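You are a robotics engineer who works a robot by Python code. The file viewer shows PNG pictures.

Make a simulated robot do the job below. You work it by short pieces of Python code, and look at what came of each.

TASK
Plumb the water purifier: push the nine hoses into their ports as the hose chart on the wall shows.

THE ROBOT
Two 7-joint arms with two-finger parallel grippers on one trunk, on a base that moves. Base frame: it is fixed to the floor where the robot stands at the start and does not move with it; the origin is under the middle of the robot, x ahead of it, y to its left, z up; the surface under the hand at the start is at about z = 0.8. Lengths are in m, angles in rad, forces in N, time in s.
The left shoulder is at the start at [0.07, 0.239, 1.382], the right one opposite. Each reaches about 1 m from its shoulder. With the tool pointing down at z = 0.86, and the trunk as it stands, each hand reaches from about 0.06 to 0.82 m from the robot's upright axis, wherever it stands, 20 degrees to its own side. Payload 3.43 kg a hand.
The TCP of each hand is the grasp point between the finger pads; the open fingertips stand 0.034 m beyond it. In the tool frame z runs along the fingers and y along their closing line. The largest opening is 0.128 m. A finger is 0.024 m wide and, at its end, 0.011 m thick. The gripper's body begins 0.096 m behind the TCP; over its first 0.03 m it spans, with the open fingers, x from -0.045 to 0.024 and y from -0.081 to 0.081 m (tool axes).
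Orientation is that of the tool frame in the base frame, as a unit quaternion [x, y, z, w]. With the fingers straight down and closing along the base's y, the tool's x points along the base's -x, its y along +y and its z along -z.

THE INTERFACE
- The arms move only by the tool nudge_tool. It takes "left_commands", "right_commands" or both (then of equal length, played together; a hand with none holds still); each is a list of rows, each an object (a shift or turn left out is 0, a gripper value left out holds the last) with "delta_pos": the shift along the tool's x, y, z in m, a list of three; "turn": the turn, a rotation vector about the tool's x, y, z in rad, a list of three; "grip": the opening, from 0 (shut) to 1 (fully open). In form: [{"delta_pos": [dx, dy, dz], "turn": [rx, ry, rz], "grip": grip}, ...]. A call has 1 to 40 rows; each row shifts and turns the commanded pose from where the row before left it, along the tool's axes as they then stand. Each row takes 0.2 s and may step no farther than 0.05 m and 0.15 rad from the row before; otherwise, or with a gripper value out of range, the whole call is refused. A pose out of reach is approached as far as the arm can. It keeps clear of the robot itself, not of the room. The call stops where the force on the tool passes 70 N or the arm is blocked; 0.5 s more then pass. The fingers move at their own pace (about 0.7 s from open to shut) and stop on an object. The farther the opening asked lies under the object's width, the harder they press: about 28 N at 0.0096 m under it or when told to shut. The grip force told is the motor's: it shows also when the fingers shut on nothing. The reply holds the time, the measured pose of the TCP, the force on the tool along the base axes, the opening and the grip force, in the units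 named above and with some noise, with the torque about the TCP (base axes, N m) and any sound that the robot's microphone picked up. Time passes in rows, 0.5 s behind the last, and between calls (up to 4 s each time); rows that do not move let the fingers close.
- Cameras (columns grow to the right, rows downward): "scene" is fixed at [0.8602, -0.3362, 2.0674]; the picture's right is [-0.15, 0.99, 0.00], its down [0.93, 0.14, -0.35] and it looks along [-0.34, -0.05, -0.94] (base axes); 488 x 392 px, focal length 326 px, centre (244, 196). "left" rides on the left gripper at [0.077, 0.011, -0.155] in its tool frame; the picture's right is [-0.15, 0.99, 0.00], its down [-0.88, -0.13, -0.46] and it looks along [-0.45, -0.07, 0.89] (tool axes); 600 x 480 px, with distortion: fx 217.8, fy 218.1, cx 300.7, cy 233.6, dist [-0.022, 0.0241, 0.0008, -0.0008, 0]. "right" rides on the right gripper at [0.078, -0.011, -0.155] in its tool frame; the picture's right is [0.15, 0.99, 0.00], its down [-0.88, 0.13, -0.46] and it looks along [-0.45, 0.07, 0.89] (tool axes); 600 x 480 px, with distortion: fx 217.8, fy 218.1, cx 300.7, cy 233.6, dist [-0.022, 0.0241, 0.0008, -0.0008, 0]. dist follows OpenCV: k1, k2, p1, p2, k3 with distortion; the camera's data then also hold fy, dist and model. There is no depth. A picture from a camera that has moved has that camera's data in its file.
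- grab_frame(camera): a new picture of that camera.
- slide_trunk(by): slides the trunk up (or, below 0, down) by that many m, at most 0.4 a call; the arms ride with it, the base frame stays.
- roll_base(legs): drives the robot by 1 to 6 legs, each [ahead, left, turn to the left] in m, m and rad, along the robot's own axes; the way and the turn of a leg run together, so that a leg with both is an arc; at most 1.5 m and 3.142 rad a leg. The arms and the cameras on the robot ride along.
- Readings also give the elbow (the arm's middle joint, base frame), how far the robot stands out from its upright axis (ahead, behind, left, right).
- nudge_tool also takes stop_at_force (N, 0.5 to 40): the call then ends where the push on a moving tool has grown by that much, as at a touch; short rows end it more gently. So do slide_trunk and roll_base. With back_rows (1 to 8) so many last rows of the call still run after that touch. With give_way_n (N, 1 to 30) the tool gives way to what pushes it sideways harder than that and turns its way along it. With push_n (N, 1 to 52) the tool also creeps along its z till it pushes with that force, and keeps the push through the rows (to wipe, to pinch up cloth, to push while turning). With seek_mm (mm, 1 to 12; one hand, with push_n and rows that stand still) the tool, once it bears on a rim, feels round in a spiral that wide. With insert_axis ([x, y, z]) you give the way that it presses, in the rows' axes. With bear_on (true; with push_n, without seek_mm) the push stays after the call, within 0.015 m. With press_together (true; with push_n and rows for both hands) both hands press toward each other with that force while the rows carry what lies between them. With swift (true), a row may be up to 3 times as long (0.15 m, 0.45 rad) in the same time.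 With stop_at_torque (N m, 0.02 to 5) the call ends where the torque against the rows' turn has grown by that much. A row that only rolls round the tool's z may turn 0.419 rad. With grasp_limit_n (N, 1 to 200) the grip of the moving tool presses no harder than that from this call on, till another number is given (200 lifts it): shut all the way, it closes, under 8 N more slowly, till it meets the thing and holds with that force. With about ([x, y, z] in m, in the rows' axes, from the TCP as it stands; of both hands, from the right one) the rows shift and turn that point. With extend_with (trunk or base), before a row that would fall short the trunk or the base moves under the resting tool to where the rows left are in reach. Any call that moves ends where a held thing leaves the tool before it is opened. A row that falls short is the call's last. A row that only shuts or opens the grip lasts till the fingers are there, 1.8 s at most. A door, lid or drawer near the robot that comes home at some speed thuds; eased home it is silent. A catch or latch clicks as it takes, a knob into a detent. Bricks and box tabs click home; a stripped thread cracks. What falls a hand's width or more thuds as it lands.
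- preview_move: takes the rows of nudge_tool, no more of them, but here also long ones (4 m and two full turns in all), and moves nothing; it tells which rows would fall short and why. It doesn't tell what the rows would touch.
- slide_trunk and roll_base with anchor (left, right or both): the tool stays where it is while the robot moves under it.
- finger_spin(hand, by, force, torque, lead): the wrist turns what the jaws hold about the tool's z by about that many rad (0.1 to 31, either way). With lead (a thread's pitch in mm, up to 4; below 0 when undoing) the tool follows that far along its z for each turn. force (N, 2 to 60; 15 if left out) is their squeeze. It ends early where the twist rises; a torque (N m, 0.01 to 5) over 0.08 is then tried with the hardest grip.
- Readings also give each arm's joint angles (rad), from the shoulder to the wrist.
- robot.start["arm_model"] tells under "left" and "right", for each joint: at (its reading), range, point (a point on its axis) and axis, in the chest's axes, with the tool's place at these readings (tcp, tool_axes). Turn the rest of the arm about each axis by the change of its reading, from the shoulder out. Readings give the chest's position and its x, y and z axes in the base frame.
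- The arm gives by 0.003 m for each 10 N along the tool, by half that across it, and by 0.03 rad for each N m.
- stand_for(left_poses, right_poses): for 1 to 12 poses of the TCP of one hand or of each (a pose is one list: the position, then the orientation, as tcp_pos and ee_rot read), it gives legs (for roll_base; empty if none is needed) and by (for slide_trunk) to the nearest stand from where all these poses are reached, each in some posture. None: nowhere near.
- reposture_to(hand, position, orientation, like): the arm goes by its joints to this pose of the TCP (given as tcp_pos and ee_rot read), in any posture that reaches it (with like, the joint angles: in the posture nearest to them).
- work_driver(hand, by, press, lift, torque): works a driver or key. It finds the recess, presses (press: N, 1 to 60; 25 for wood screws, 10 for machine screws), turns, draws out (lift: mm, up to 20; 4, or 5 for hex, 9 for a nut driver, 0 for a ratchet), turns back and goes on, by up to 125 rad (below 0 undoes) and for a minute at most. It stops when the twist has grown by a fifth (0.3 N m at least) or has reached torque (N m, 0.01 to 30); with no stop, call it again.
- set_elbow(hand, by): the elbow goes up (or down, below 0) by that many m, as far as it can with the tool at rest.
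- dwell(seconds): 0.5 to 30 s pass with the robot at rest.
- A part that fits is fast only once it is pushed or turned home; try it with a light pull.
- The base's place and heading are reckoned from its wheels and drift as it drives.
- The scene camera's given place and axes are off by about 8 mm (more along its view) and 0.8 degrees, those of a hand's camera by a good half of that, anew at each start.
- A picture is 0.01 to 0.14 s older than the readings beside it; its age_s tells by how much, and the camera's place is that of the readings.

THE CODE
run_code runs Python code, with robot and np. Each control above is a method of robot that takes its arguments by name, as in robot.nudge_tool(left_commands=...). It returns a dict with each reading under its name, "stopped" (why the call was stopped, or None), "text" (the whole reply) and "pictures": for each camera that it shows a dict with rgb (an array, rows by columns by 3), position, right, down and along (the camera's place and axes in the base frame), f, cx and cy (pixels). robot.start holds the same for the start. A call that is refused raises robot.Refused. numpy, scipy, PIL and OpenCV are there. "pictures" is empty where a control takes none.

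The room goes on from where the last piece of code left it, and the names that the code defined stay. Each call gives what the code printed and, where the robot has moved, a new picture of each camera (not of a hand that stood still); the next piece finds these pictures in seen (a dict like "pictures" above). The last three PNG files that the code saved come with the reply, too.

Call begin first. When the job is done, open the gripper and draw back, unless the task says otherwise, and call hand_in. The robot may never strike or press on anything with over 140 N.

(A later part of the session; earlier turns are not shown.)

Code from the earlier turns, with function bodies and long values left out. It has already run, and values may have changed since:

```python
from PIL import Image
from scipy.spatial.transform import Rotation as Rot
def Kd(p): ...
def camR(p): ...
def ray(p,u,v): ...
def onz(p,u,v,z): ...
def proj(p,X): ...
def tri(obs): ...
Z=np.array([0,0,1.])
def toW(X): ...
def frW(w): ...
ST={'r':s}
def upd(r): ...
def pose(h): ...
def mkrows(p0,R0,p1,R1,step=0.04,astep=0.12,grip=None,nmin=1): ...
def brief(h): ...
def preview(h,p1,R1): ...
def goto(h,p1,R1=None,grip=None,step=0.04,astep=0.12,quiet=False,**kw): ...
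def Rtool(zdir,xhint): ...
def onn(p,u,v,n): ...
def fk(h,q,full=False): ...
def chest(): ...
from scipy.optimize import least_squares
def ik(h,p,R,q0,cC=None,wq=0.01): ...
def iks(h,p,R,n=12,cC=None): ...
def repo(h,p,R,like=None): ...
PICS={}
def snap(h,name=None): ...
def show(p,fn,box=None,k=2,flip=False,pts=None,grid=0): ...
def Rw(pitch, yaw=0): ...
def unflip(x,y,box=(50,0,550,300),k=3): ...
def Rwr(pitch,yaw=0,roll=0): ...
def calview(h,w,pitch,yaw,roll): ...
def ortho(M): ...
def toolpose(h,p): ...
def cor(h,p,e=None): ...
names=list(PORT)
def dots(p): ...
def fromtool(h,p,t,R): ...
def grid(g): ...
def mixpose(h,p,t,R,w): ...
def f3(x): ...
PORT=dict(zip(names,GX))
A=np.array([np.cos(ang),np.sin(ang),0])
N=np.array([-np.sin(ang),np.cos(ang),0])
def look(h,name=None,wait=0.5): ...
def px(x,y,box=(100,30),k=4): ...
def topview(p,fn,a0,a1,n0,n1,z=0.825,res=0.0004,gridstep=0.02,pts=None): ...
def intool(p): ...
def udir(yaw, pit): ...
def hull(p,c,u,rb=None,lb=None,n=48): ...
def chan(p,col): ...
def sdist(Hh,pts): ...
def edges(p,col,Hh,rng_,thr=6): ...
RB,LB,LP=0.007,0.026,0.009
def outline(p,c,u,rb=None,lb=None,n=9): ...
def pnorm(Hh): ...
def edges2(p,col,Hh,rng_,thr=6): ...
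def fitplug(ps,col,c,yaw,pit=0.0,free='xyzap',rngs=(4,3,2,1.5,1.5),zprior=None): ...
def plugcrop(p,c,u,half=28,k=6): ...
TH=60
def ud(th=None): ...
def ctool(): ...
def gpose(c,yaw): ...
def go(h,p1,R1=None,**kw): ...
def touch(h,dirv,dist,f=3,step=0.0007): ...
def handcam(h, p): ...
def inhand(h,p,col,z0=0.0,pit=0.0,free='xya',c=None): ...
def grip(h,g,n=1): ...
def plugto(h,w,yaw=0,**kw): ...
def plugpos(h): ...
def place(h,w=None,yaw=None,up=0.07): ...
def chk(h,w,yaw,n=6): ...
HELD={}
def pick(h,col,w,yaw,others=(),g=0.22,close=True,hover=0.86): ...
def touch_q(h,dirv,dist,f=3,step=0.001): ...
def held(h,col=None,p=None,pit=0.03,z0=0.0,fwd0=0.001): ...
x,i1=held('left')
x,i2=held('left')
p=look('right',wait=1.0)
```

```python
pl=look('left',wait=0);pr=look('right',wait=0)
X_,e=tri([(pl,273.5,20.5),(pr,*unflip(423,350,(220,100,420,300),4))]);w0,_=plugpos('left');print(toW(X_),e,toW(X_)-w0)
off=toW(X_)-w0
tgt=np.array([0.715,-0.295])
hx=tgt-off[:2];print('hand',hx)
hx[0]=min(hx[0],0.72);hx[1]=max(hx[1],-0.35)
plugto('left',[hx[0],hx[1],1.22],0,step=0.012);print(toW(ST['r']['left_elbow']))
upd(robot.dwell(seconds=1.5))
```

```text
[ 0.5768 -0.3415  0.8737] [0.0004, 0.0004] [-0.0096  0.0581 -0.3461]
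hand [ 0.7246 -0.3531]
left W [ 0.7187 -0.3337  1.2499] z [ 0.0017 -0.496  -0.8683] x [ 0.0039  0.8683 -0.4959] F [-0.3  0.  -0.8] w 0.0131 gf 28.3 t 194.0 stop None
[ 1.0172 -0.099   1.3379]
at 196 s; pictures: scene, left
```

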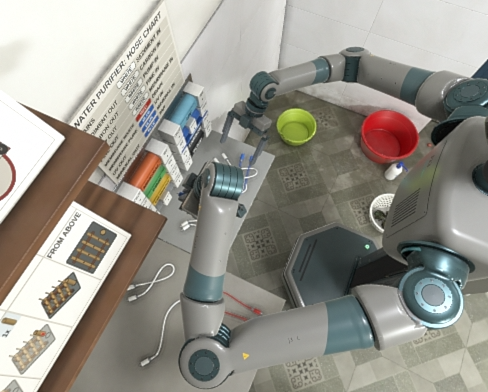

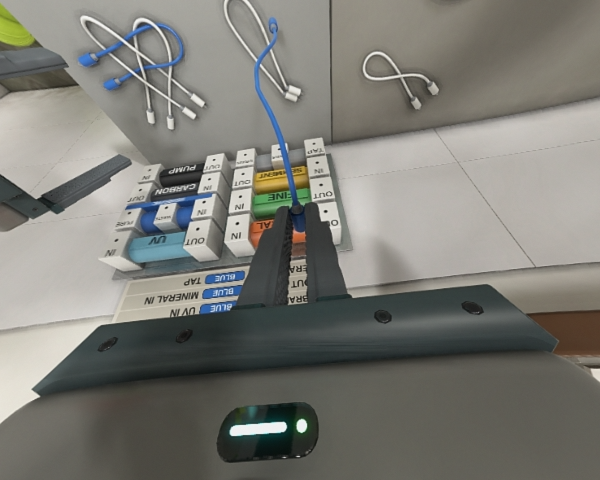

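```python
def path(h,ws,yaw=0,step=0.015,roll=0):
    p0,R0=pose(h);rows=[]
    for w in ws:
        pg,Rg=gposer(frW(w[:3]),w[3] if len(w)>3 else yaw,w[4] if len(w)>4 else roll);rows+=mkrows(p0,R0,pg,Rg,step,0.08);p0,R0=pg,Rg
    for i in range(0,len(rows),40):
        r=upd(robot.nudge_tool(**{h+'_commands':rows[i:i+40]}))
        for ln in r['text'].split('\n'):
            if any(k in ln for k in('out of reach','sound','heard','stopp','left the','click','thud')): print('  !',ln)
        if r['stopped']: break
    brief(h);return r
def gposer(c,yaw=0,roll=0):
    # roll + = the hand leans to the left (+a), about the plug's axis
    R=Rw(TH,yaw);u=R@ud()[0];R=Rot.from_rotvec(-u*np.radians(roll)).as_matrix()@R
    return np.asarray(c)-R@ctool(),R
print(toW(-gposer(np.zeros(3),0,30)[1][:,2]))
path('left',[[0.72,-0.35,1.172],[0.755,-0.32,1.14],[0.80,-0.30,1.09],[0.83,-0.31,1.0],[0.79,-0.39,0.91],[0.754,-0.45,0.88]],step=0.012)
p=look('left','T1');show(p,'a.png',(200,120,400,310),5,True)
```

```text
[0.433 0.5   0.75 ]
left W [ 0.7532 -0.4345  0.9098] z [ 0.0008 -0.507  -0.8619] x [-0.0075  0.8619 -0.507 ] F [-0.1  0.5  0.1] w 0.0131 gf 28.3 t 206.5 stop None
at 207 s; pictures: scene, left, a.png
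```

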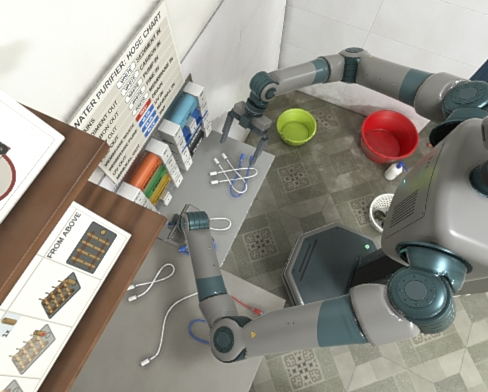

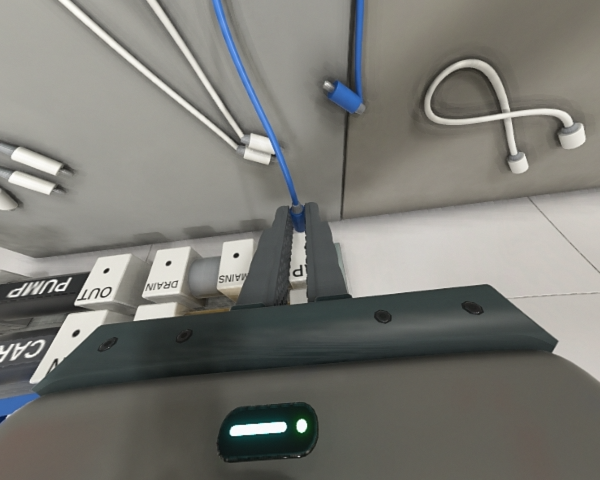

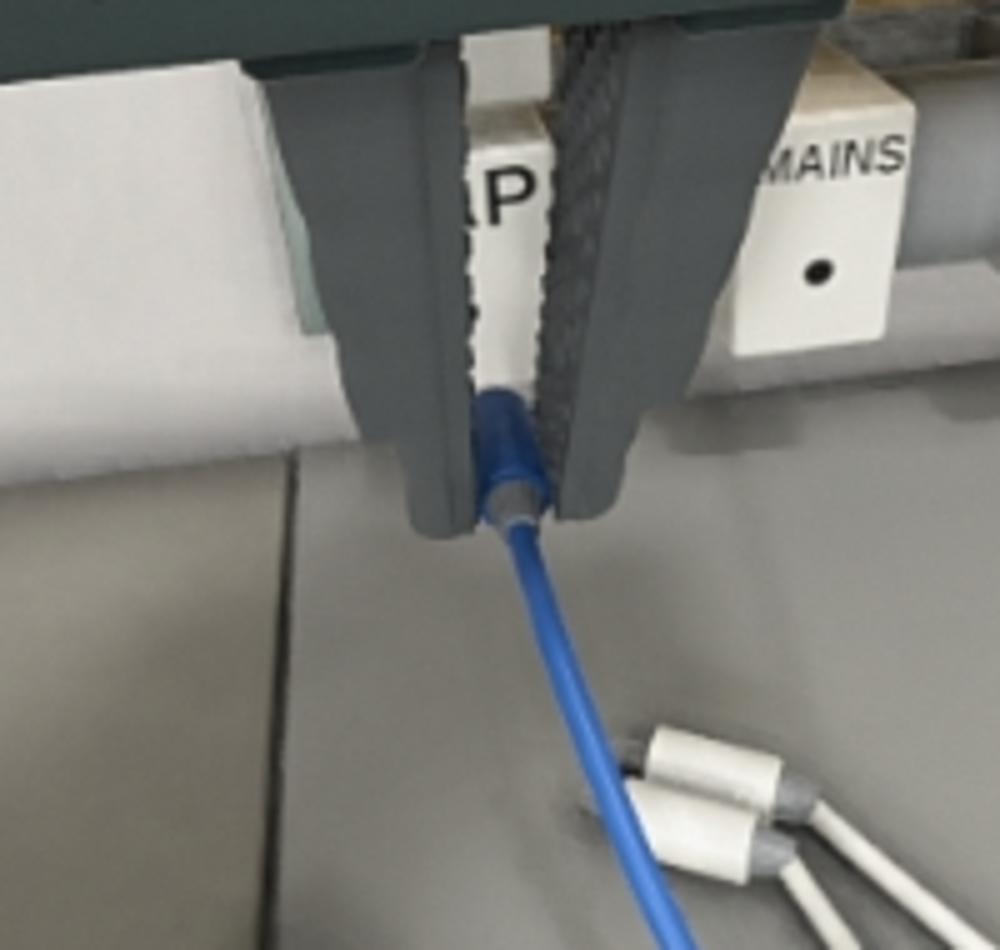

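```python
NF=toW(PORT['TAP'])[1]
DONE={}
def locate(h,p=None):
    p=p or look(h);D=dots(p);free=[k for k in names if k not in DONE];Xs=np.array([PORT[k] for k in free])
    t0,R0=p['tool'];Rc=camR(p);pc=p['position']
    def cam(x):
        dR=Rot.from_rotvec(x[:3]).as_matrix();q=dict(p);q['position']=t0+x[3:]+dR@(pc-t0);q['right'],q['down'],q['along']=(dR@Rc).T;return q
    x=np.zeros(6);js=[]
    if len(D):
      for thr in (3.5,1.2):
        uv=proj(cam(x),Xs);js=[];us=[]
        for j in range(len(Xs)):
            d=np.linalg.norm(D[:,:2]-uv[j],axis=1);k=d.argmin()
            if d[k]<thr and (Xs[j]-pc)@Rc[:,2]>0.05: js.append(j);us.append(D[k,:2])
        if not js: break
        o=least_squares(lambda x:np.r_[(proj(cam(x),Xs[js])-us).ravel()/0.15,x[:3]/0.0015,x[3:]/0.0008],x,x_scale=0.001,loss='soft_l1',f_scale=2);x=o.x
    return t0+x[3:],Rot.from_rotvec(x[:3]).as_matrix()@R0,len(js),x
def tiptool(h):
    u,dn=ud();H_=HELD[h];return ctool()+u*(H_['fwd']+LB/2+LP)-dn*H_.get('up',0.0005)+np.array([0,H_.get('left',-0.0003),0])
def tiperr(h,port):
    t,R,n,x=locate(h);return toW(t+R@tiptool(h)-PORT[port]),R,n
def relmove(h,d,rv=None,step=0.004,**kw):
    t,R=pose(h);R1=R if rv is None else Rot.from_rotvec(rv).as_matrix()@R
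    return go(h,t+frW(d),R1,step=step,quiet=True,**kw)
def align(h,port,gap=0.004,roll=0,dz=0.0,da=0.0,pitch=0.0):
    Rt=Rot.from_rotvec(A*np.radians(-pitch)).as_matrix()@gposer(np.zeros(3),0,roll)[1]
    for it in range(4):
        e,R,n=tiperr(h,port);rv=Rot.from_matrix(Rt@R.T).as_rotvec();print('  tip err',(e*1e3).round(1),'rot',np.degrees(rv).round(1),'dots',n)
        d=np.array([da,gap,dz])-e
        if it and np.abs(d[[0,2]]).max()<0.0004 and abs(d[1])<0.0015: break
        if it==3: break
        relmove(h,d-toW(np.cross(rv,R@tiptool(h))),rv,step=0.008)
    return e
print(toW(Rw(TH,0)[:,1]))
HELD['left']['fwd']=0.0007
e=align('left','TAP')
r=touch_q('left',-N,0.016,f=4,step=0.0005);brief('left')
print(tiperr('left','TAP')[0]*1e3);print([l for l in r['text'].split('\n') if 'left' in l and 'joint' not in l or 'ound' in l])
x,i1=held('left');Image.fromarray(i1).save('a.png')
```

```text
[1. 0. 0.]
  tip err [-1.4 40.4  4.2] rot [ 0.3 -0.3 -0.4] dots 3
  tip err [-0.2  4.2 -0.6] rot [ 0.  -0.2  0.1] dots 4
  tip err [0.1 4.2 0.4] rot [-0.1  0.3  0.1] dots 4
left W [ 0.7537 -0.4765  0.9059] z [ 0.0033 -0.4969 -0.8678] x [ 0.0043  0.8678 -0.4969] F [ 1.5  1.7 -1.1] w 0.0131 gf 28.1 t 214.5 stop stopped in row 17 (left hand): the force on the tool changed by as much as was asked; the commanded pose now lies on the row's line, as far along as the tool got
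[ 0.1716 -1.7789  0.1132]
['left_tcp_pos: [0.5768, -0.68, 0.9059]', 'left_ee_rot: [0.78, 0.571, -0.206, 0.154]', 'left_wrist_force: [2.0, 1.2, -1.1]', 'left_torque: [0.05, -0.06, 0.05]', 'left_width: 0.0131', 'left_grip_force: 28.1', 'left_elbow: [0.8835, -0.3692, 1.1828]', 'trunk travel left (down, up): [-0.862, 0.078]', "stopped in row 17 (left hand): the force on the tool changed by as much as was asked; the commanded pose now lies on the row's line, as far along as the tool got"]
held left -0.2 fwd 0.1 0.23 29
at 215 s; pictures: scene, left, a.png
```

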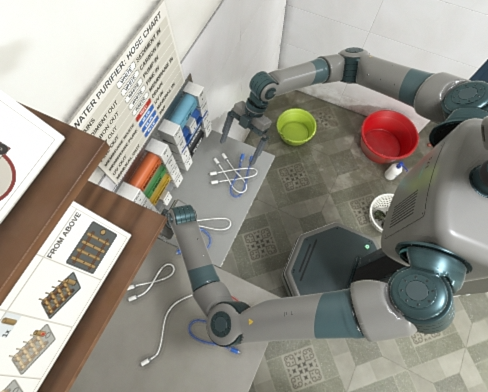

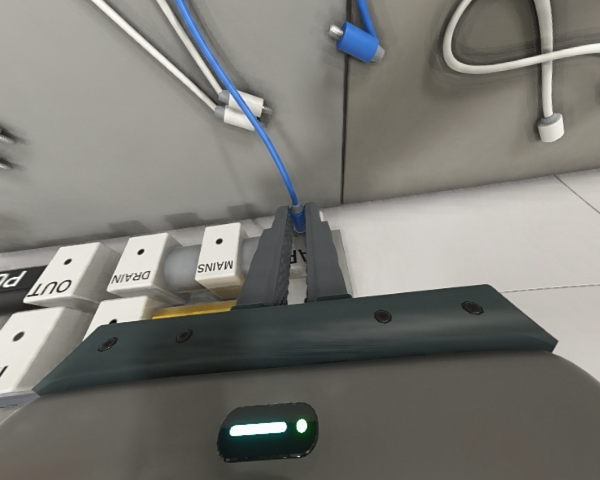

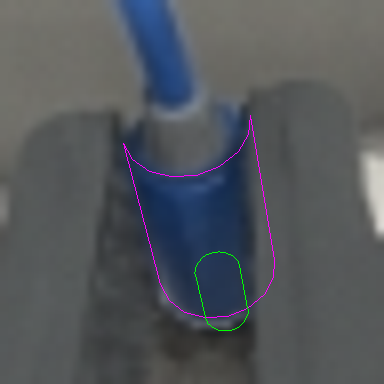

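```python
def extra(r):
    keys=('time','left_','right_','trunk','robot x','stands','chest','left joints','right joints')
    return [l for l in r['text'].split('\n') if not l.startswith(keys)]
def stepin(h,port,d,rows=3):
    t,R=pose(h);r=upd(robot.nudge_tool(**{h+'_commands':[{'delta_pos':(R.T@frW(d)).tolist()}]+[{}]*rows}))
    e,_,n=tiperr(h,port);F=toW(r[h+'_wrist_force']);print('tip',(e*1e3).round(1),'F',F.round(1),'T',toW(r[h+'_torque']).round(2),extra(r));return e,F
for i in range(10):
    e,F=stepin('left','TAP',[0,-0.001,0])
    if F[1]>12 or np.hypot(F[0],F[2])>8: break
x,i1=held('left');Image.fromarray(i1).save('a.png')
```

```text
tip [ 0.1 -1.9  0.1] F [ 0.1  3.4 -2. ] T [0.16 0.01 0.01] []
tip [ 0.1 -1.8  0.1] F [ 1.1  3.5 -0.5] T [ 0.2  -0.07  0.06] []
tip [ 0.1 -2.8 -0. ] F [ 1.4  4.7 -1. ] T [ 0.18 -0.05  0.04] []
tip [ 0.1 -3.  -0. ] F [ 1.5  6.2 -1.6] T [ 0.2  -0.04  0.08] []
tip [ 0.2 -3.3  0.1] F [ 1.   8.5 -0.7] T [ 0.27 -0.04  0.07] []
tip [ 0.3 -3.7  0.1] F [ 0.8  8.7 -0.2] T [ 0.28 -0.06  0.05] []
tip [ 0.4 -4.1  0.2] F [ 1.4 11.6  1.3] T [ 0.24 -0.04  0.01] []
tip [ 0.4 -4.3  0.4] F [ 0.8 11.9 -0.3] T [ 0.32 -0.04  0.05] []
tip [ 0.2 -7.1  0.1] F [ 0.   7.9 -0.9] T [ 0.3  -0.05  0.05] []
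tip [ 0.1 -8.4 -0.1] F [ 0.4  9.9 -1. ] T [ 0.32 -0.04  0.01] ['heard: snap']
held left -0.2 fwd 0.3 0.25 29
at 229 s; pictures: scene, left, a.png
```

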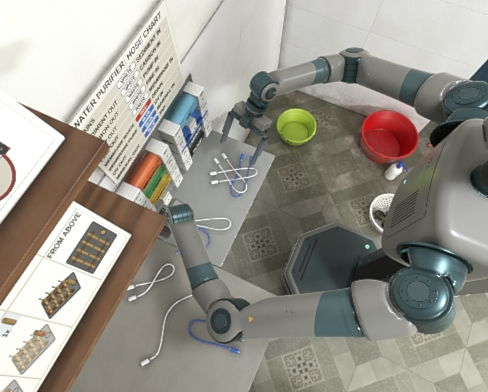

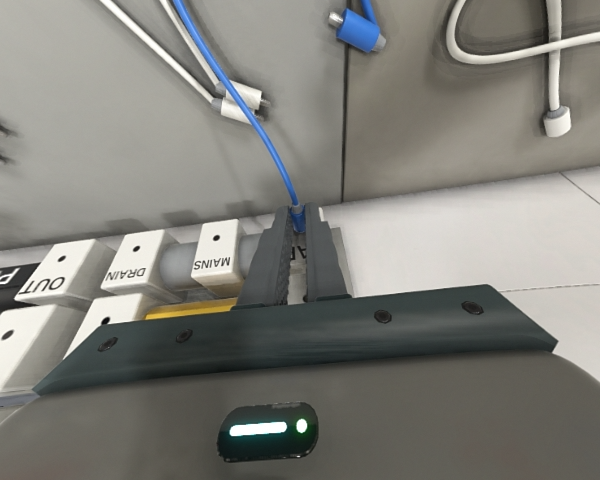

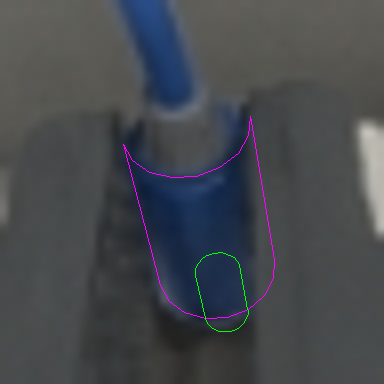

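```python
for i in range(6):
    e,F=stepin('left','TAP',[0,-0.001,0])
    if F[1]>17: break
print('pull')
for i in range(16):
    e,F=stepin('left','TAP',[0,0.0015 if F[1]>3 else 0.001,0])
    if F[1]<-3 or e[1]>-0.007: break
x,i1=held('left');Image.fromarray(i1).save('a.png')
```

```text
tip [ 0.1 -8.8 -0.2] F [ 0.5 10.8 -0.7] T [ 0.28 -0.02  0.02] []
tip [ 0.1 -8.8 -0.2] F [ 1.3 12.2 -1.1] T [ 0.33 -0.01  0.05] []
tip [ 0.3 -8.5  0. ] F [ 1.8 15.3  1. ] T [ 0.34 -0.04  0.04] []
tip [ 0.3 -8.4  0. ] F [ 1.  17.5  1.3] T [ 0.39 -0.01  0.04] []
pull
tip [ 0.3 -8.5  0. ] F [ 0.1 15.2  1.5] T [ 0.33 -0.03 -0.01] []
tip [ 0.1 -9.  -0.3] F [ 0.8 13.1  1.5] T [ 0.26 -0.05  0.05] []
tip [ 0.1 -9.  -0.2] F [ 0.   6.3 -1.4] T [ 0.23 -0.   -0.01] []
tip [ 0.2 -8.8 -0.1] F [ 1.5  4.5 -2.2] T [ 0.15 -0.04  0.03] []
tip [ 0.2 -8.8 -0.1] F [ 0.8  1.6 -2.2] T [ 0.08  0.01 -0.01] []
tip [ 0.2 -8.8  0. ] F [ 1.7 -0.9 -2.2] T [ 0.03 -0.04  0.05] []
tip [ 0.2 -8.7  0.2] F [ 2.1 -4.8 -1.8] T [-0.04 -0.07  0.06] []
held left -0.1 fwd 0.3 0.24 30
at 244 s; pictures: scene, a.png
```

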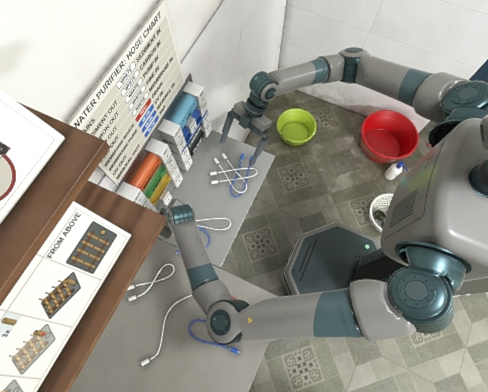

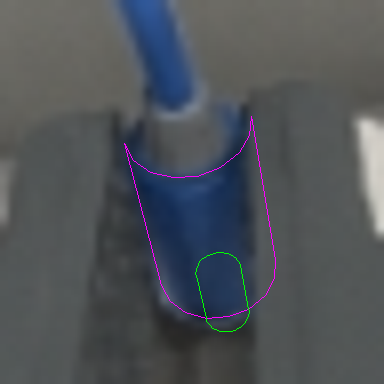

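```python
def release(h,port,back=0.05,g=0.22):
    upd(robot.nudge_tool(**{h+'_commands':[{'grip':g}]*2}));t,R=pose(h);r=go(h,t-R[:,2]*back+N*0.01,step=0.01,quiet=True);DONE[port]=HELD.pop(h)['col']
for i in range(8):
    e,F=stepin('left','TAP',[0,-0.0015,0])
    if F[1]>5: break
release('left','TAP')
plugto('left',[0.74,-0.42,0.95],-15,grip=1.0)
p=look('left','T2');topview(p,'a.png',0.55,1.0,-0.53,-0.2,z=0.806,res=0.0005)
Image.fromarray(plugcrop(p,PORT['TAP']+N*LB/2,-N,24,10)).rotate(180).save('b.png')
```

```text
tip [ 0.2 -8.9  0.1] F [ 1.9 -1.4 -1.4] T [-0.   -0.05  0.05] []
tip [ 0.4 -8.4  0.2] F [ 1.2  1.  -2.4] T [ 0.07 -0.05  0.03] []
tip [ 0.3 -8.6 -0. ] F [0.8 6.8 0. ] T [0.17 0.   0.02] []
left W [ 0.7448 -0.4036  0.9785] z [-0.1286 -0.4846 -0.8652] x [ 0.2273  0.8348 -0.5014] F [ 0.9 -0.   1.2] w 0.1279 gf 0.0 t 252.9 stop None
at 253 s; pictures: scene, left, a.png, b.png
```

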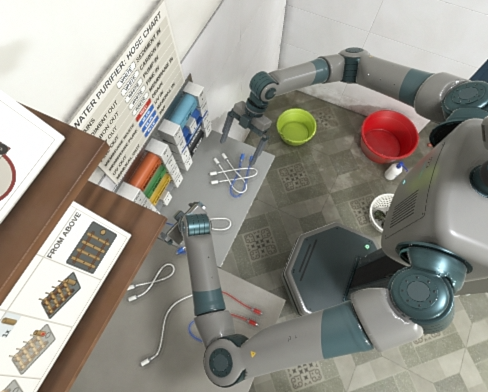

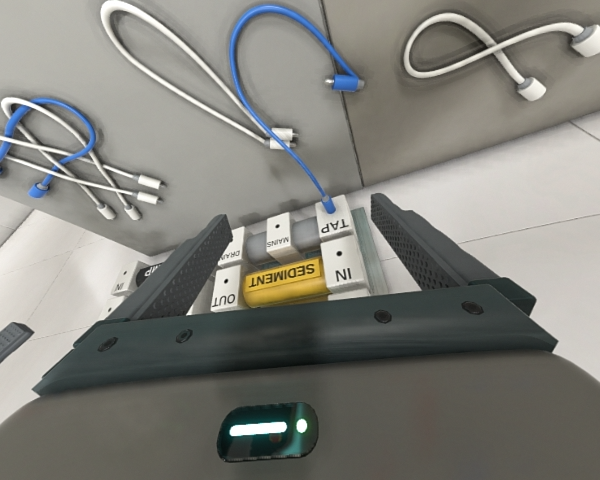

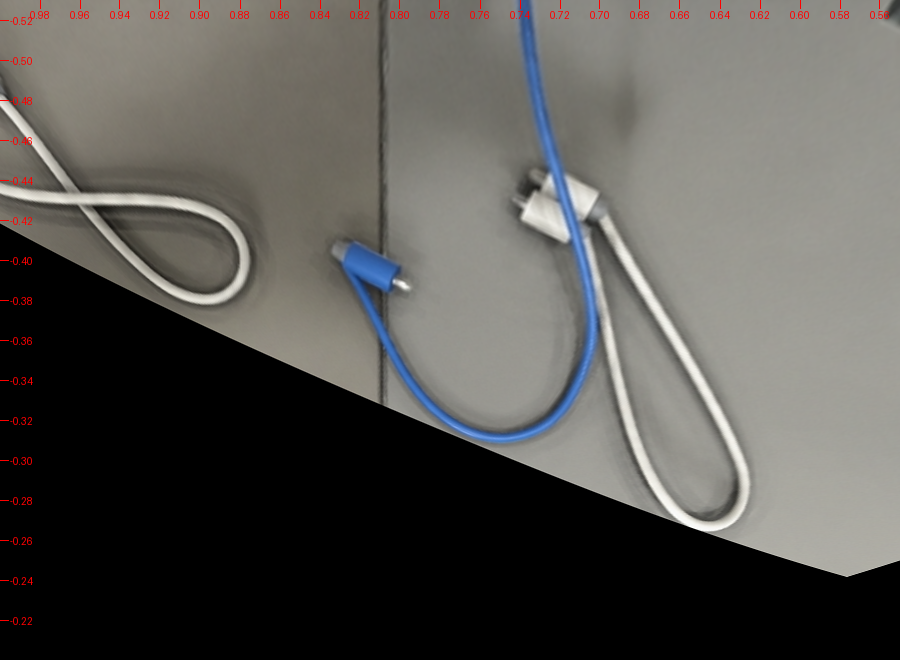

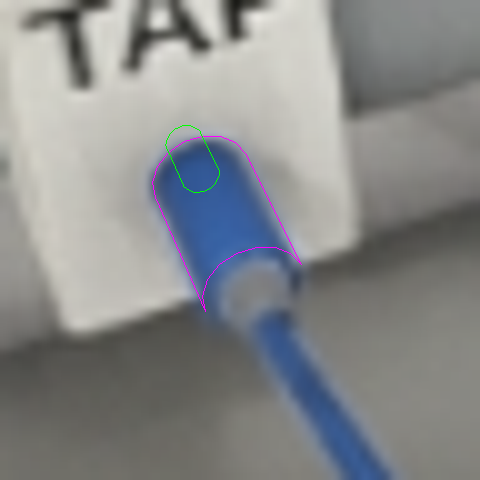

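```python
plugto('left',[0.76,-0.40,0.89],-70)
p=look('left','K1');m=proj(p,frW([0.812,-0.397,0.807]))[0];print(m);i1=show(p,'a.png',(m[0]-60,max(0,m[1]-60),m[0]+60,m[1]+60),6)
plugto('left',[0.84,-0.42,0.89],-20)
p=look('left','K2');m=proj(p,frW([0.812,-0.397,0.807]))[0];print(m);i1=show(p,'b.png',(m[0]-60,max(0,m[1]-60),m[0]+60,m[1]+60),6)
```

```text
left W [ 0.7739 -0.3946  0.921 ] z [-0.4781 -0.1764 -0.8604] x [ 0.8108  0.288  -0.5096] F [0.  0.  0.3] w 0.1279 gf 0.1 t 255.5 stop None
[300.8653 107.1188]
left W [ 0.8461 -0.4048  0.9192] z [-0.1629 -0.4669 -0.8692] x [ 0.2956  0.8174 -0.4945] F [-0.6 -0.3  0. ] w 0.1279 gf 0.0 t 258.3 stop None
[260.3864 154.0777]
at 259 s; pictures: scene, left, a.png, b.png
```

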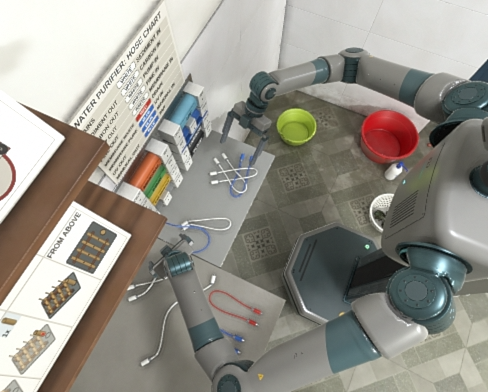

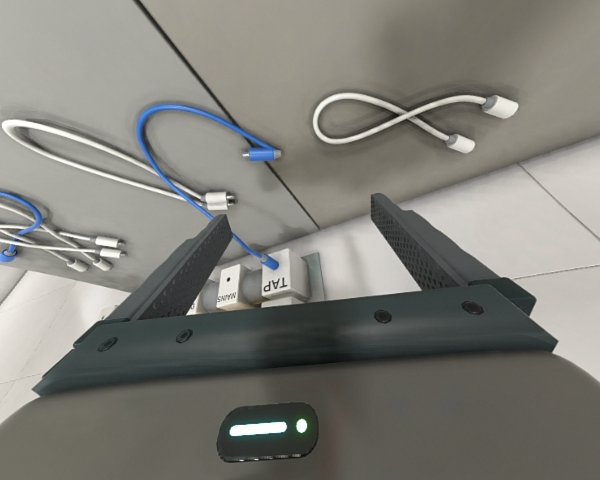

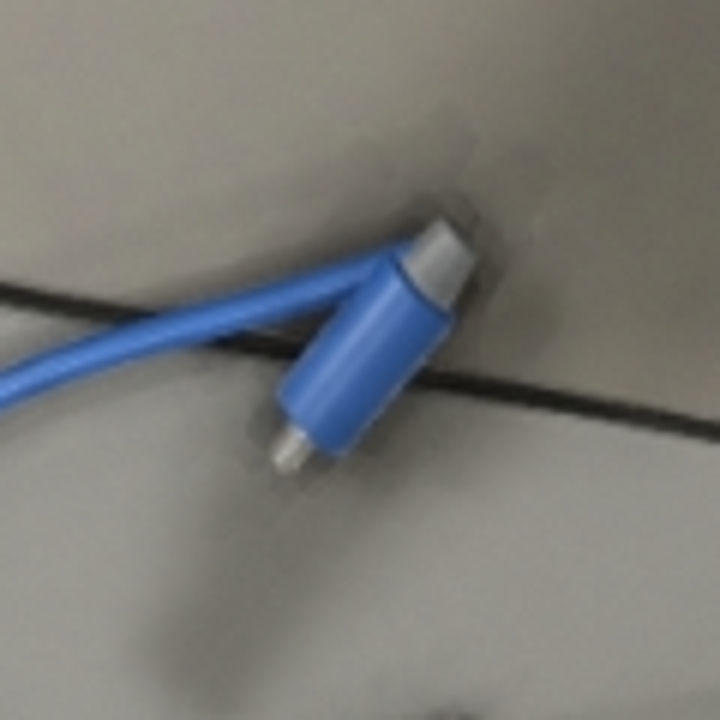

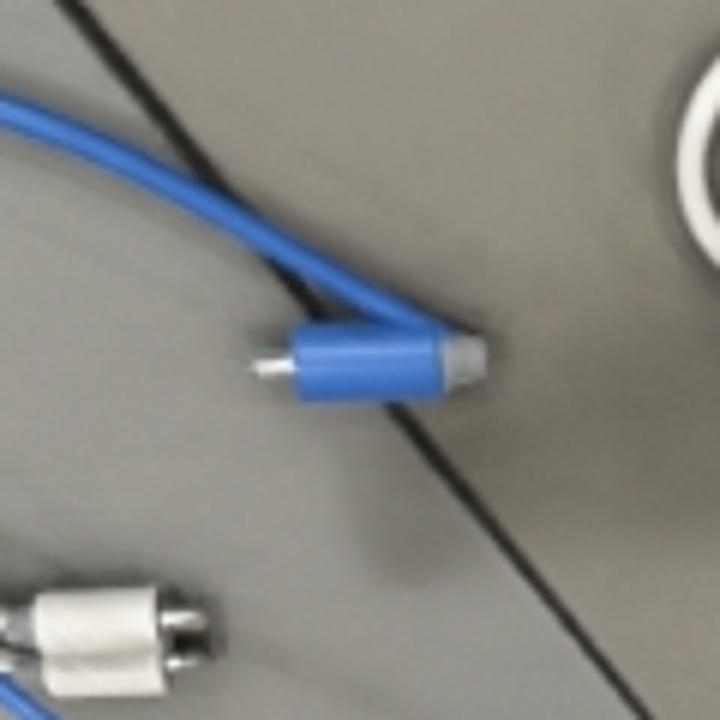

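```python
def colpts(p,col,thr=45):
    v,u=np.nonzero(chan(p,col)>thr);return np.stack([u,v],1)
K1,K2=PICS['K1'],PICS['K2']
# height of the strand: which z makes both views agree
for z in (0.803,0.81,0.82,0.83):
    out=[]
    for p in (K1,K2):
        P_=np.array([toW(onz(p,u,v,z)) for u,v in colpts(p,'b')[::2]]);s_=P_[(np.abs(P_[:,1]+0.345)<0.003)&(P_[:,0]>0.77)&(P_[:,0]<0.84)];out.append(s_[:,0].mean())
    print(z,out)
def vpose(w,yaw,th=88):
    R=Rw(th,yaw);return frW(w)-R[:,2]*0.034,R
def vgo(h,w,yaw,th=88,**kw): return go(h,*vpose(w,yaw,th),**kw)
vgo('left',[0.80,-0.345,0.87],30,grip=0.2)
p=look('left','K3');show(p,'a.png',(220,100,380,260),5)
P_=np.array([toW(onz(p,u,v,0.803)) for u,v in colpts(p,'b')]);s_=P_[(np.abs(P_[:,1]+0.345)<0.003)&(P_[:,0]>0.77)&(P_[:,0]<0.84)];print(s_.mean(0))
```

```text
0.803 [np.float64(0.7969137688247935), np.float64(0.7964730175886463)]
0.81 [np.float64(0.8005094287776274), np.float64(0.8015513859116215)]
0.82 [np.float64(0.8052826335273976), np.float64(0.8086555933914598)]
0.83 [np.float64(0.8103176851914194), np.float64(0.8154392554906751)]
left W [ 0.8006 -0.3434  0.906 ] z [ 0.0162 -0.03   -0.9994] x [-0.4957  0.8678 -0.034 ] F [ 0.3 -0.2 -0.7] w 0.0259 gf 0.1 t 261.1 stop None
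[ 0.7973 -0.345   0.803 ]
at 262 s; pictures: scene, left, a.png
```

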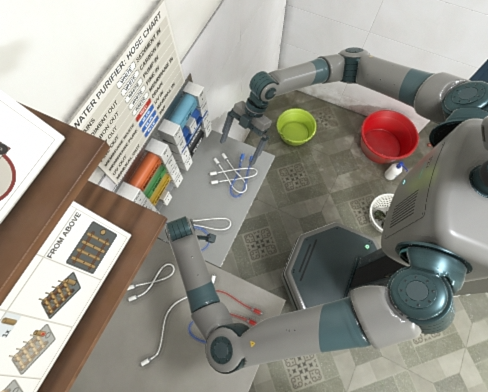

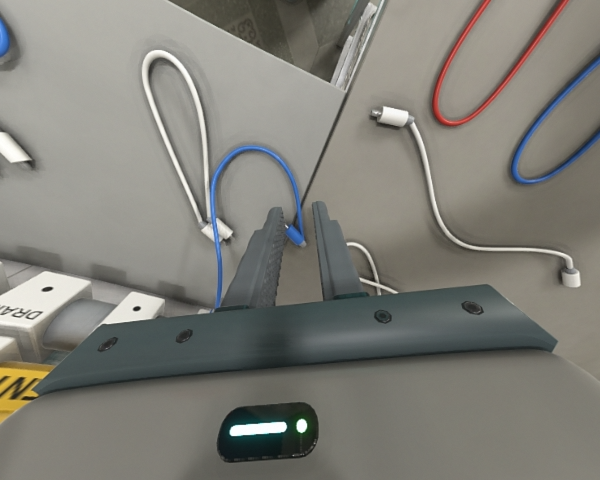

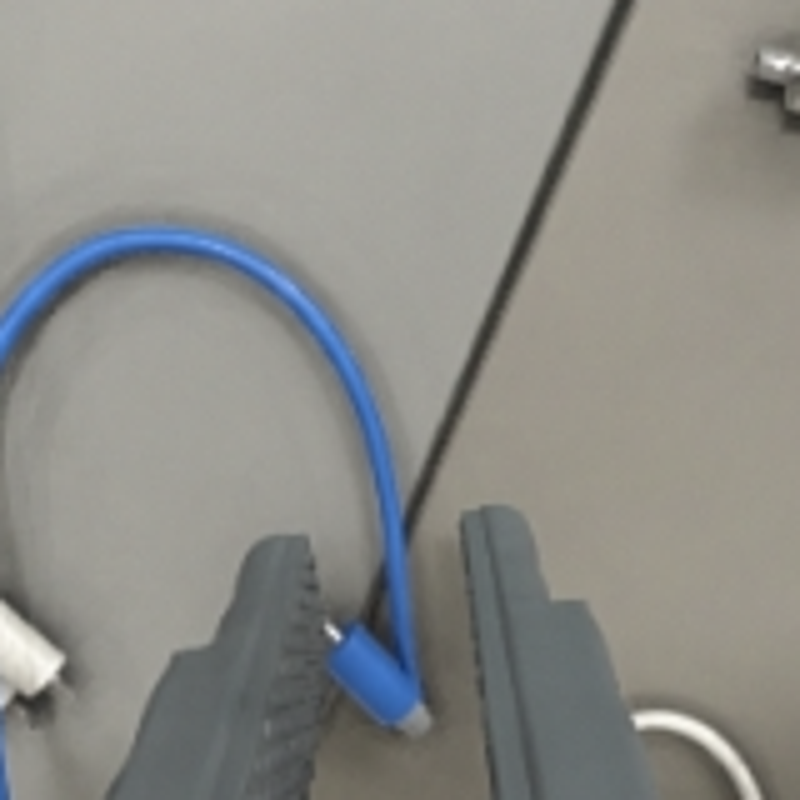

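```python
vgo('left',[0.797,-0.345,0.806],30,step=0.015,grip=0.18)
r=touch_q('left',-Z,0.012);brief('left')
upd(robot.nudge_tool(left_commands=[{'grip':0.0}]*4,grasp_limit_n=10));brief('left')
vgo('left',[0.81,-0.37,0.91],30,step=0.01)
p=look('left','K4');show(p,'a.png',(220,100,380,280),5)
```

```text
left W [ 0.7967 -0.3439  0.8408] z [ 0.0092 -0.0315 -0.9995] x [-0.502   0.8643 -0.0319] F [0.4 0.2 0.2] w 0.0232 gf 0.1 t 263.1 stop None
left W [ 0.797  -0.3439  0.8343] z [ 0.0111 -0.0322 -0.9994] x [-0.502   0.8642 -0.0334] F [0.1 0.8 1.3] w 0.0231 gf 0.2 t 265.1 stop stopped in row 8 (left hand): the force on the tool changed by as much as was asked; the commanded pose now lies on the row's line, as far along as the tool got
left W [ 0.7967 -0.3442  0.8342] z [ 0.0111 -0.0322 -0.9994] x [-0.5006  0.865  -0.0334] F [-0.8  0.8  0.7] w 0.0043 gf 11.7 t 267.3 stop None
left W [ 0.808  -0.3674  0.9458] z [ 0.0185 -0.0351 -0.9992] x [-0.5018  0.8641 -0.0397] F [0.8 0.2 0.1] w 0.0043 gf 12.4 t 270.3 stop None
at 271 s; pictures: scene, left, a.png
```

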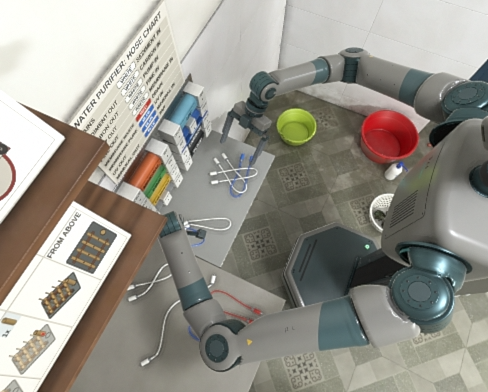

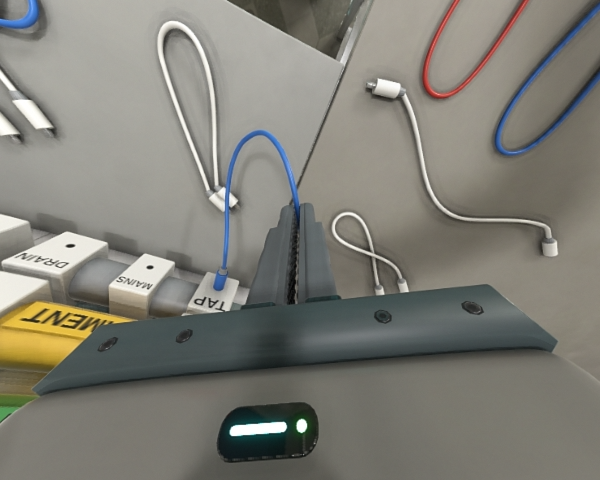

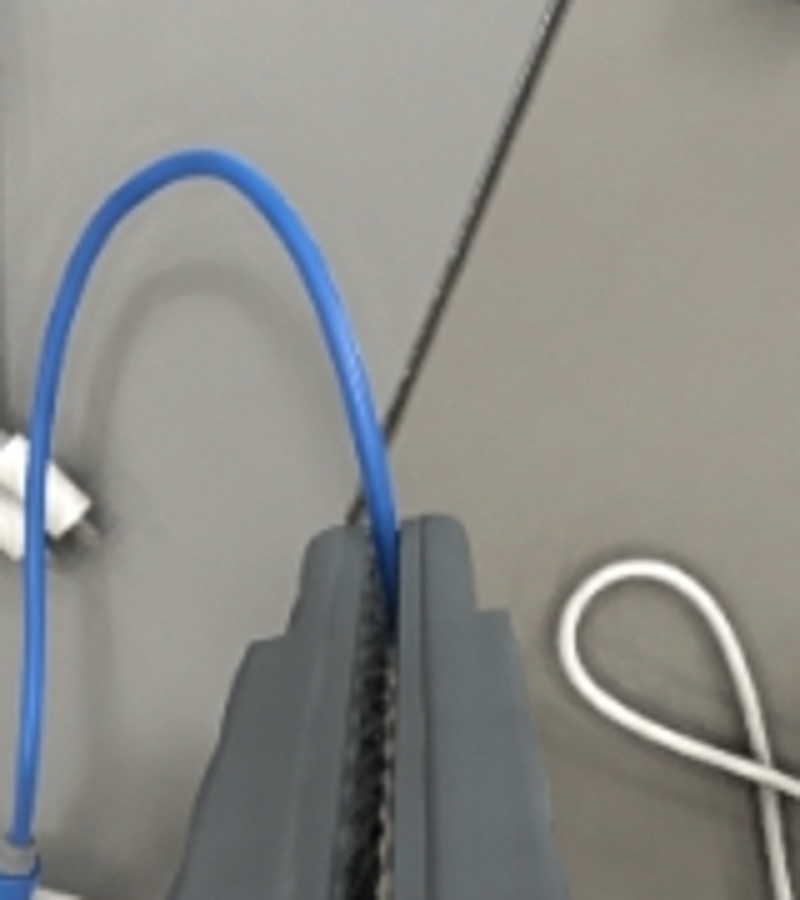

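```python
r=go('right',frW([0.62,-0.37,0.93]),Rw(45,80));print(r['right_joint angles'],toW(r['right_elbow']))
p=look('right','K5');show(p,'a.png',(220,120,400,280),5,True)
```

```text
right W [ 0.6193 -0.369   0.9302] z [ 0.6964 -0.1199 -0.7076] x [-0.6966  0.1244 -0.7066] F [-0.1 -0.4  0.2] w 0.1279 gf 0.1 t 273.2 stop None
[0.819, 0.202, -1.019, 1.281, 1.229, -0.976, -0.677] [ 0.2153 -0.0929  1.1022]
at 274 s; pictures: scene, right, a.png
```

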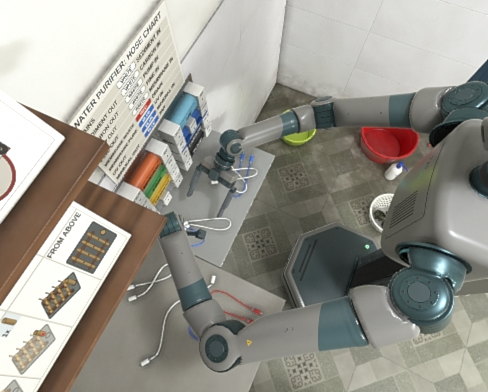

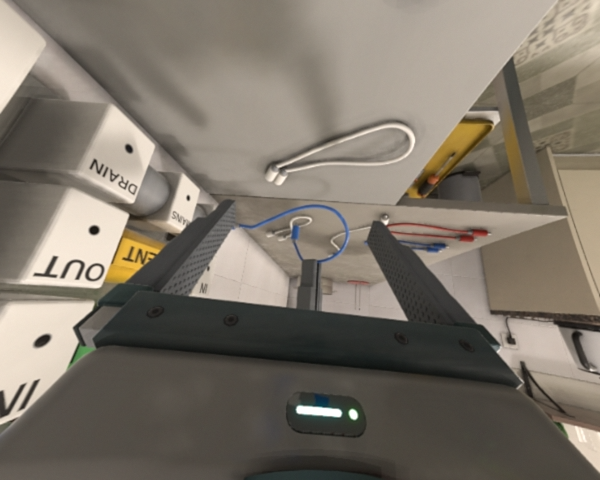

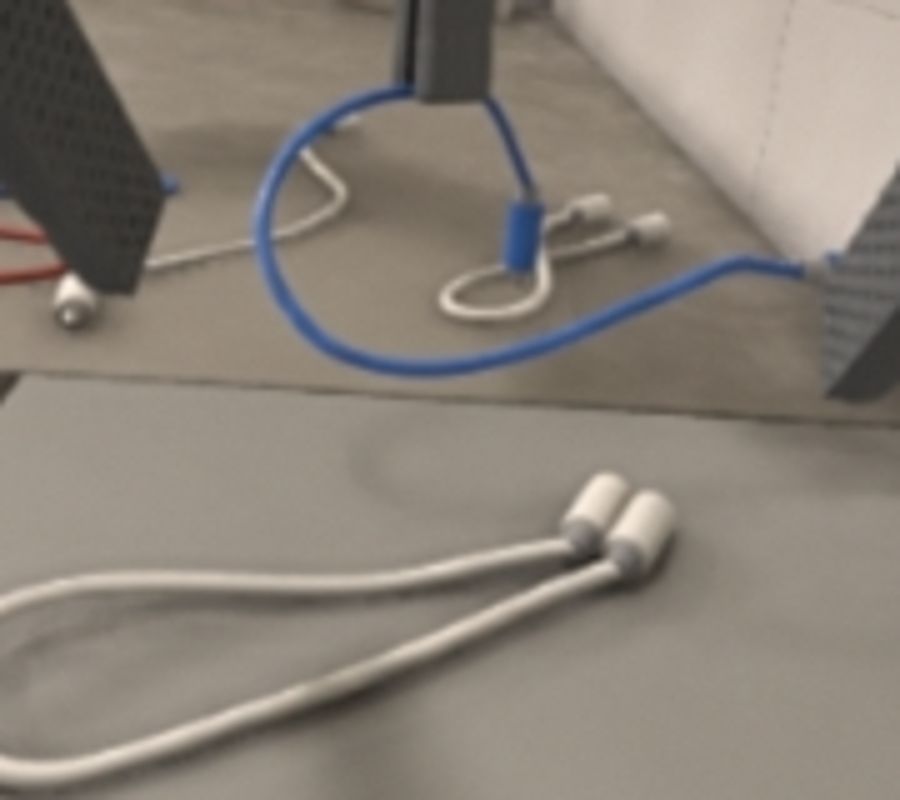

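```python
go('right',frW([0.55,-0.35,0.97]),Rw(50,80),quiet=True)
for w in ([0.82,-0.395,0.905],[0.818,-0.39,0.885],[0.808,-0.37,0.865],[0.797,-0.35,0.84],[0.787,-0.33,0.806]):
    vgo('left',w,25,step=0.007,quiet=True)
upd(robot.nudge_tool(left_commands=[{'grip':0.18}]*2,grasp_limit_n=200))
vgo('left',[0.787,-0.33,0.87],25,step=0.02,quiet=True)
plugto('left',[0.74,-0.40,0.93],10,grip=1.0)
p=look('left','K6');topview(p,'a.png',0.55,1.0,-0.53,-0.2,z=0.805,res=0.0005)
```

```text
left W [ 0.7364 -0.383   0.9617] z [ 0.0908 -0.4923 -0.8657] x [-0.1451  0.8535 -0.5006] F [-0.2  0.4  0.2] w 0.1281 gf 0.0 t 285.7 stop None
at 286 s; pictures: scene, right, left, a.png
```

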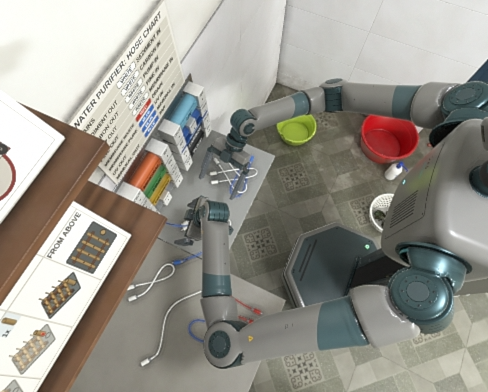

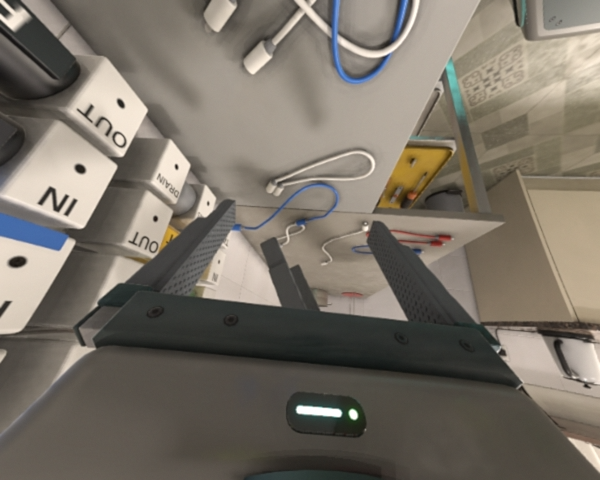

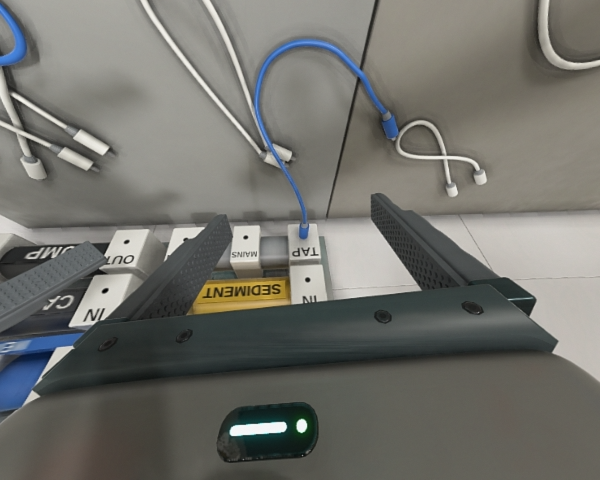

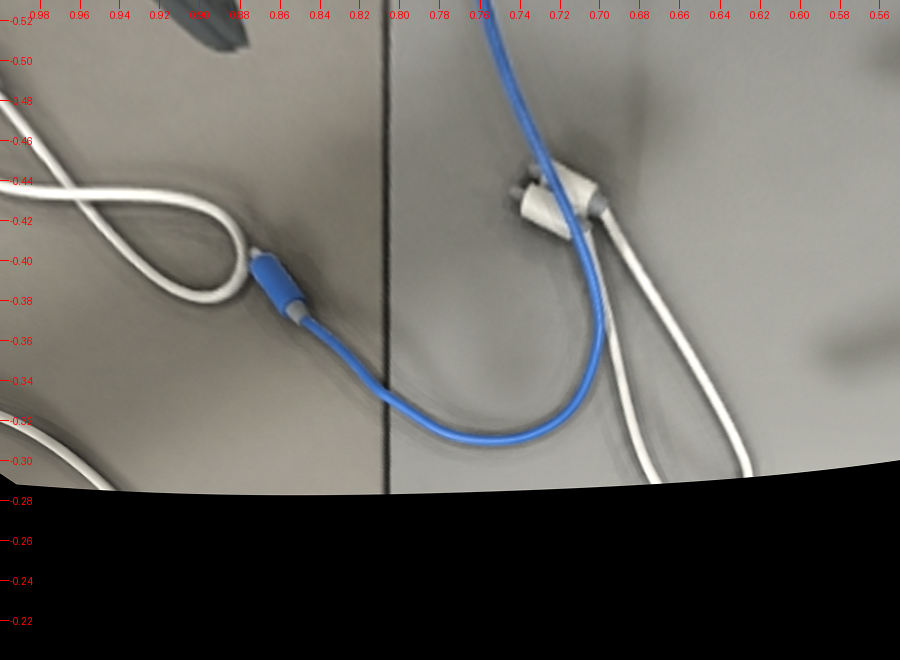

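```python
go('right',frW([0.30,-0.30,1.03]),Rw(60,20),quiet=True)
def strand(h,w,yaw,g=0.16):
    vgo(h,[w[0],w[1],0.86],yaw,grip=g,quiet=True);vgo(h,[w[0],w[1],0.807],yaw,step=0.015,quiet=True)
    touch_q(h,-Z,0.012);r=upd(robot.nudge_tool(**{h+'_commands':[{'grip':0.0}]*4},grasp_limit_n=10));brief(h)
def drag(h,ws,yaw,up=0.06,g=0.16):
    for w in ws: vgo(h,w[:3],w[3] if len(w)>3 else yaw,step=0.008,astep=0.08,quiet=True)
    upd(robot.nudge_tool(**{h+'_commands':[{'grip':g}]*2},grasp_limit_n=200));t,R=pose(h);go(h,t+Z*up,step=0.02,quiet=True)
strand('left',[0.662,-0.365],30)
drag('left',[[0.655,-0.365,0.812],[0.585,-0.365,0.812,10],[0.575,-0.33,0.804,0]],30)
plugto('left',[0.66,-0.40,0.93],10,grip=1.0)
p=look('left','K7');topview(p,'a.png',0.45,0.9,-0.53,-0.2,z=0.805,res=0.0005)
```

```text
left W [ 0.6615 -0.3643  0.8343] z [ 0.0176 -0.0263 -0.9995] x [-0.4957  0.8679 -0.0315] F [-0.5  1.   0.7] w 0.0041 gf 11.9 t 297.0 stop None
left W [ 0.6571 -0.3827  0.9583] z [ 0.0815 -0.493  -0.8662] x [-0.1491  0.8533 -0.4997] F [ 0.7 -0.4  0.2] w 0.1281 gf 0.1 t 306.1 stop None
at 307 s; pictures: scene, right, left, a.png
```

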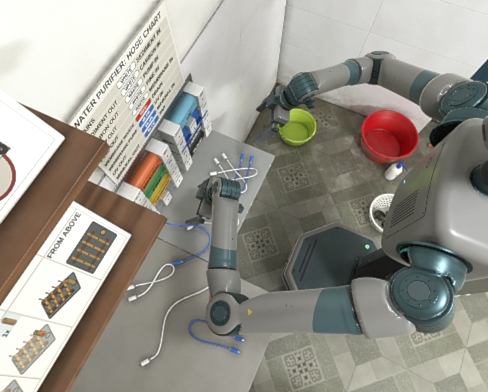

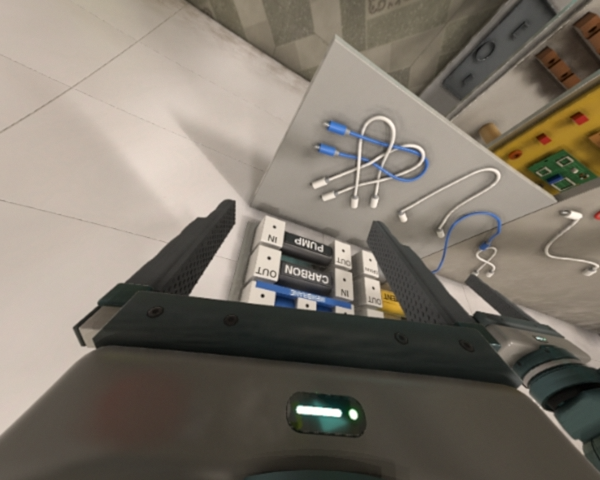

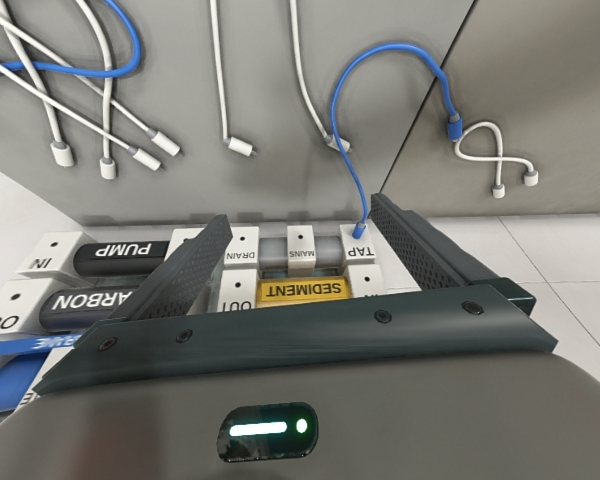

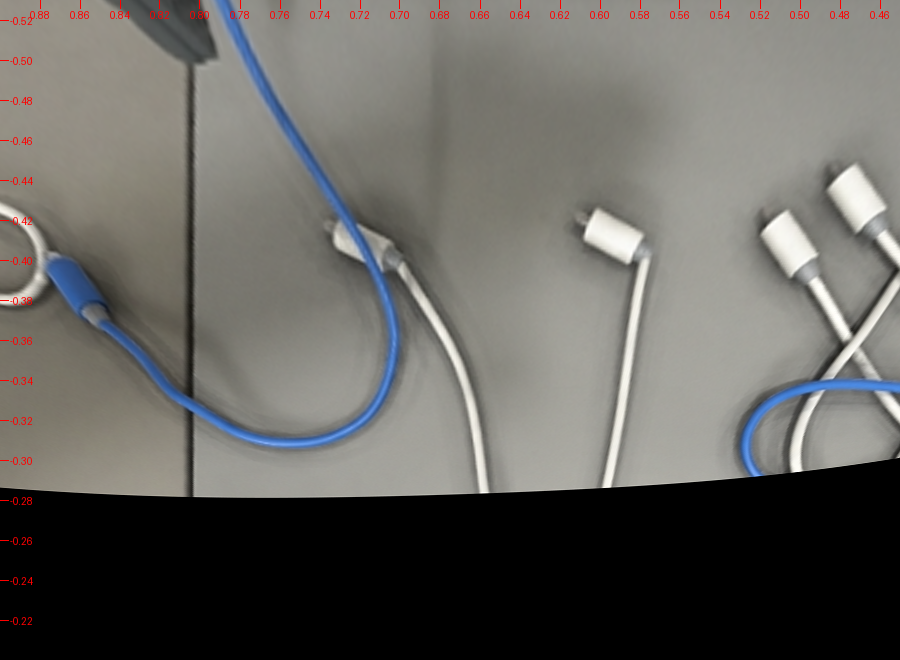

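```python
strand('left',[0.670,-0.345],15)
drag('left',[[0.665,-0.345,0.808],[0.625,-0.335,0.804,10]],15)
plugto('left',[0.66,-0.40,0.92],15,grip=1.0,quiet=True)
p=look('left','K8');topview(p,'a.png',0.5,0.85,-0.5,-0.25,z=0.806,res=0.0005)
```

```text
left W [ 0.6691 -0.3453  0.8347] z [ 0.0155 -0.0382 -0.9992] x [-0.2606  0.9646 -0.0409] F [0.  0.5 0.1] w 0.0043 gf 11.4 t 314.9 stop None
at 321 s; pictures: scene, left, a.png
```

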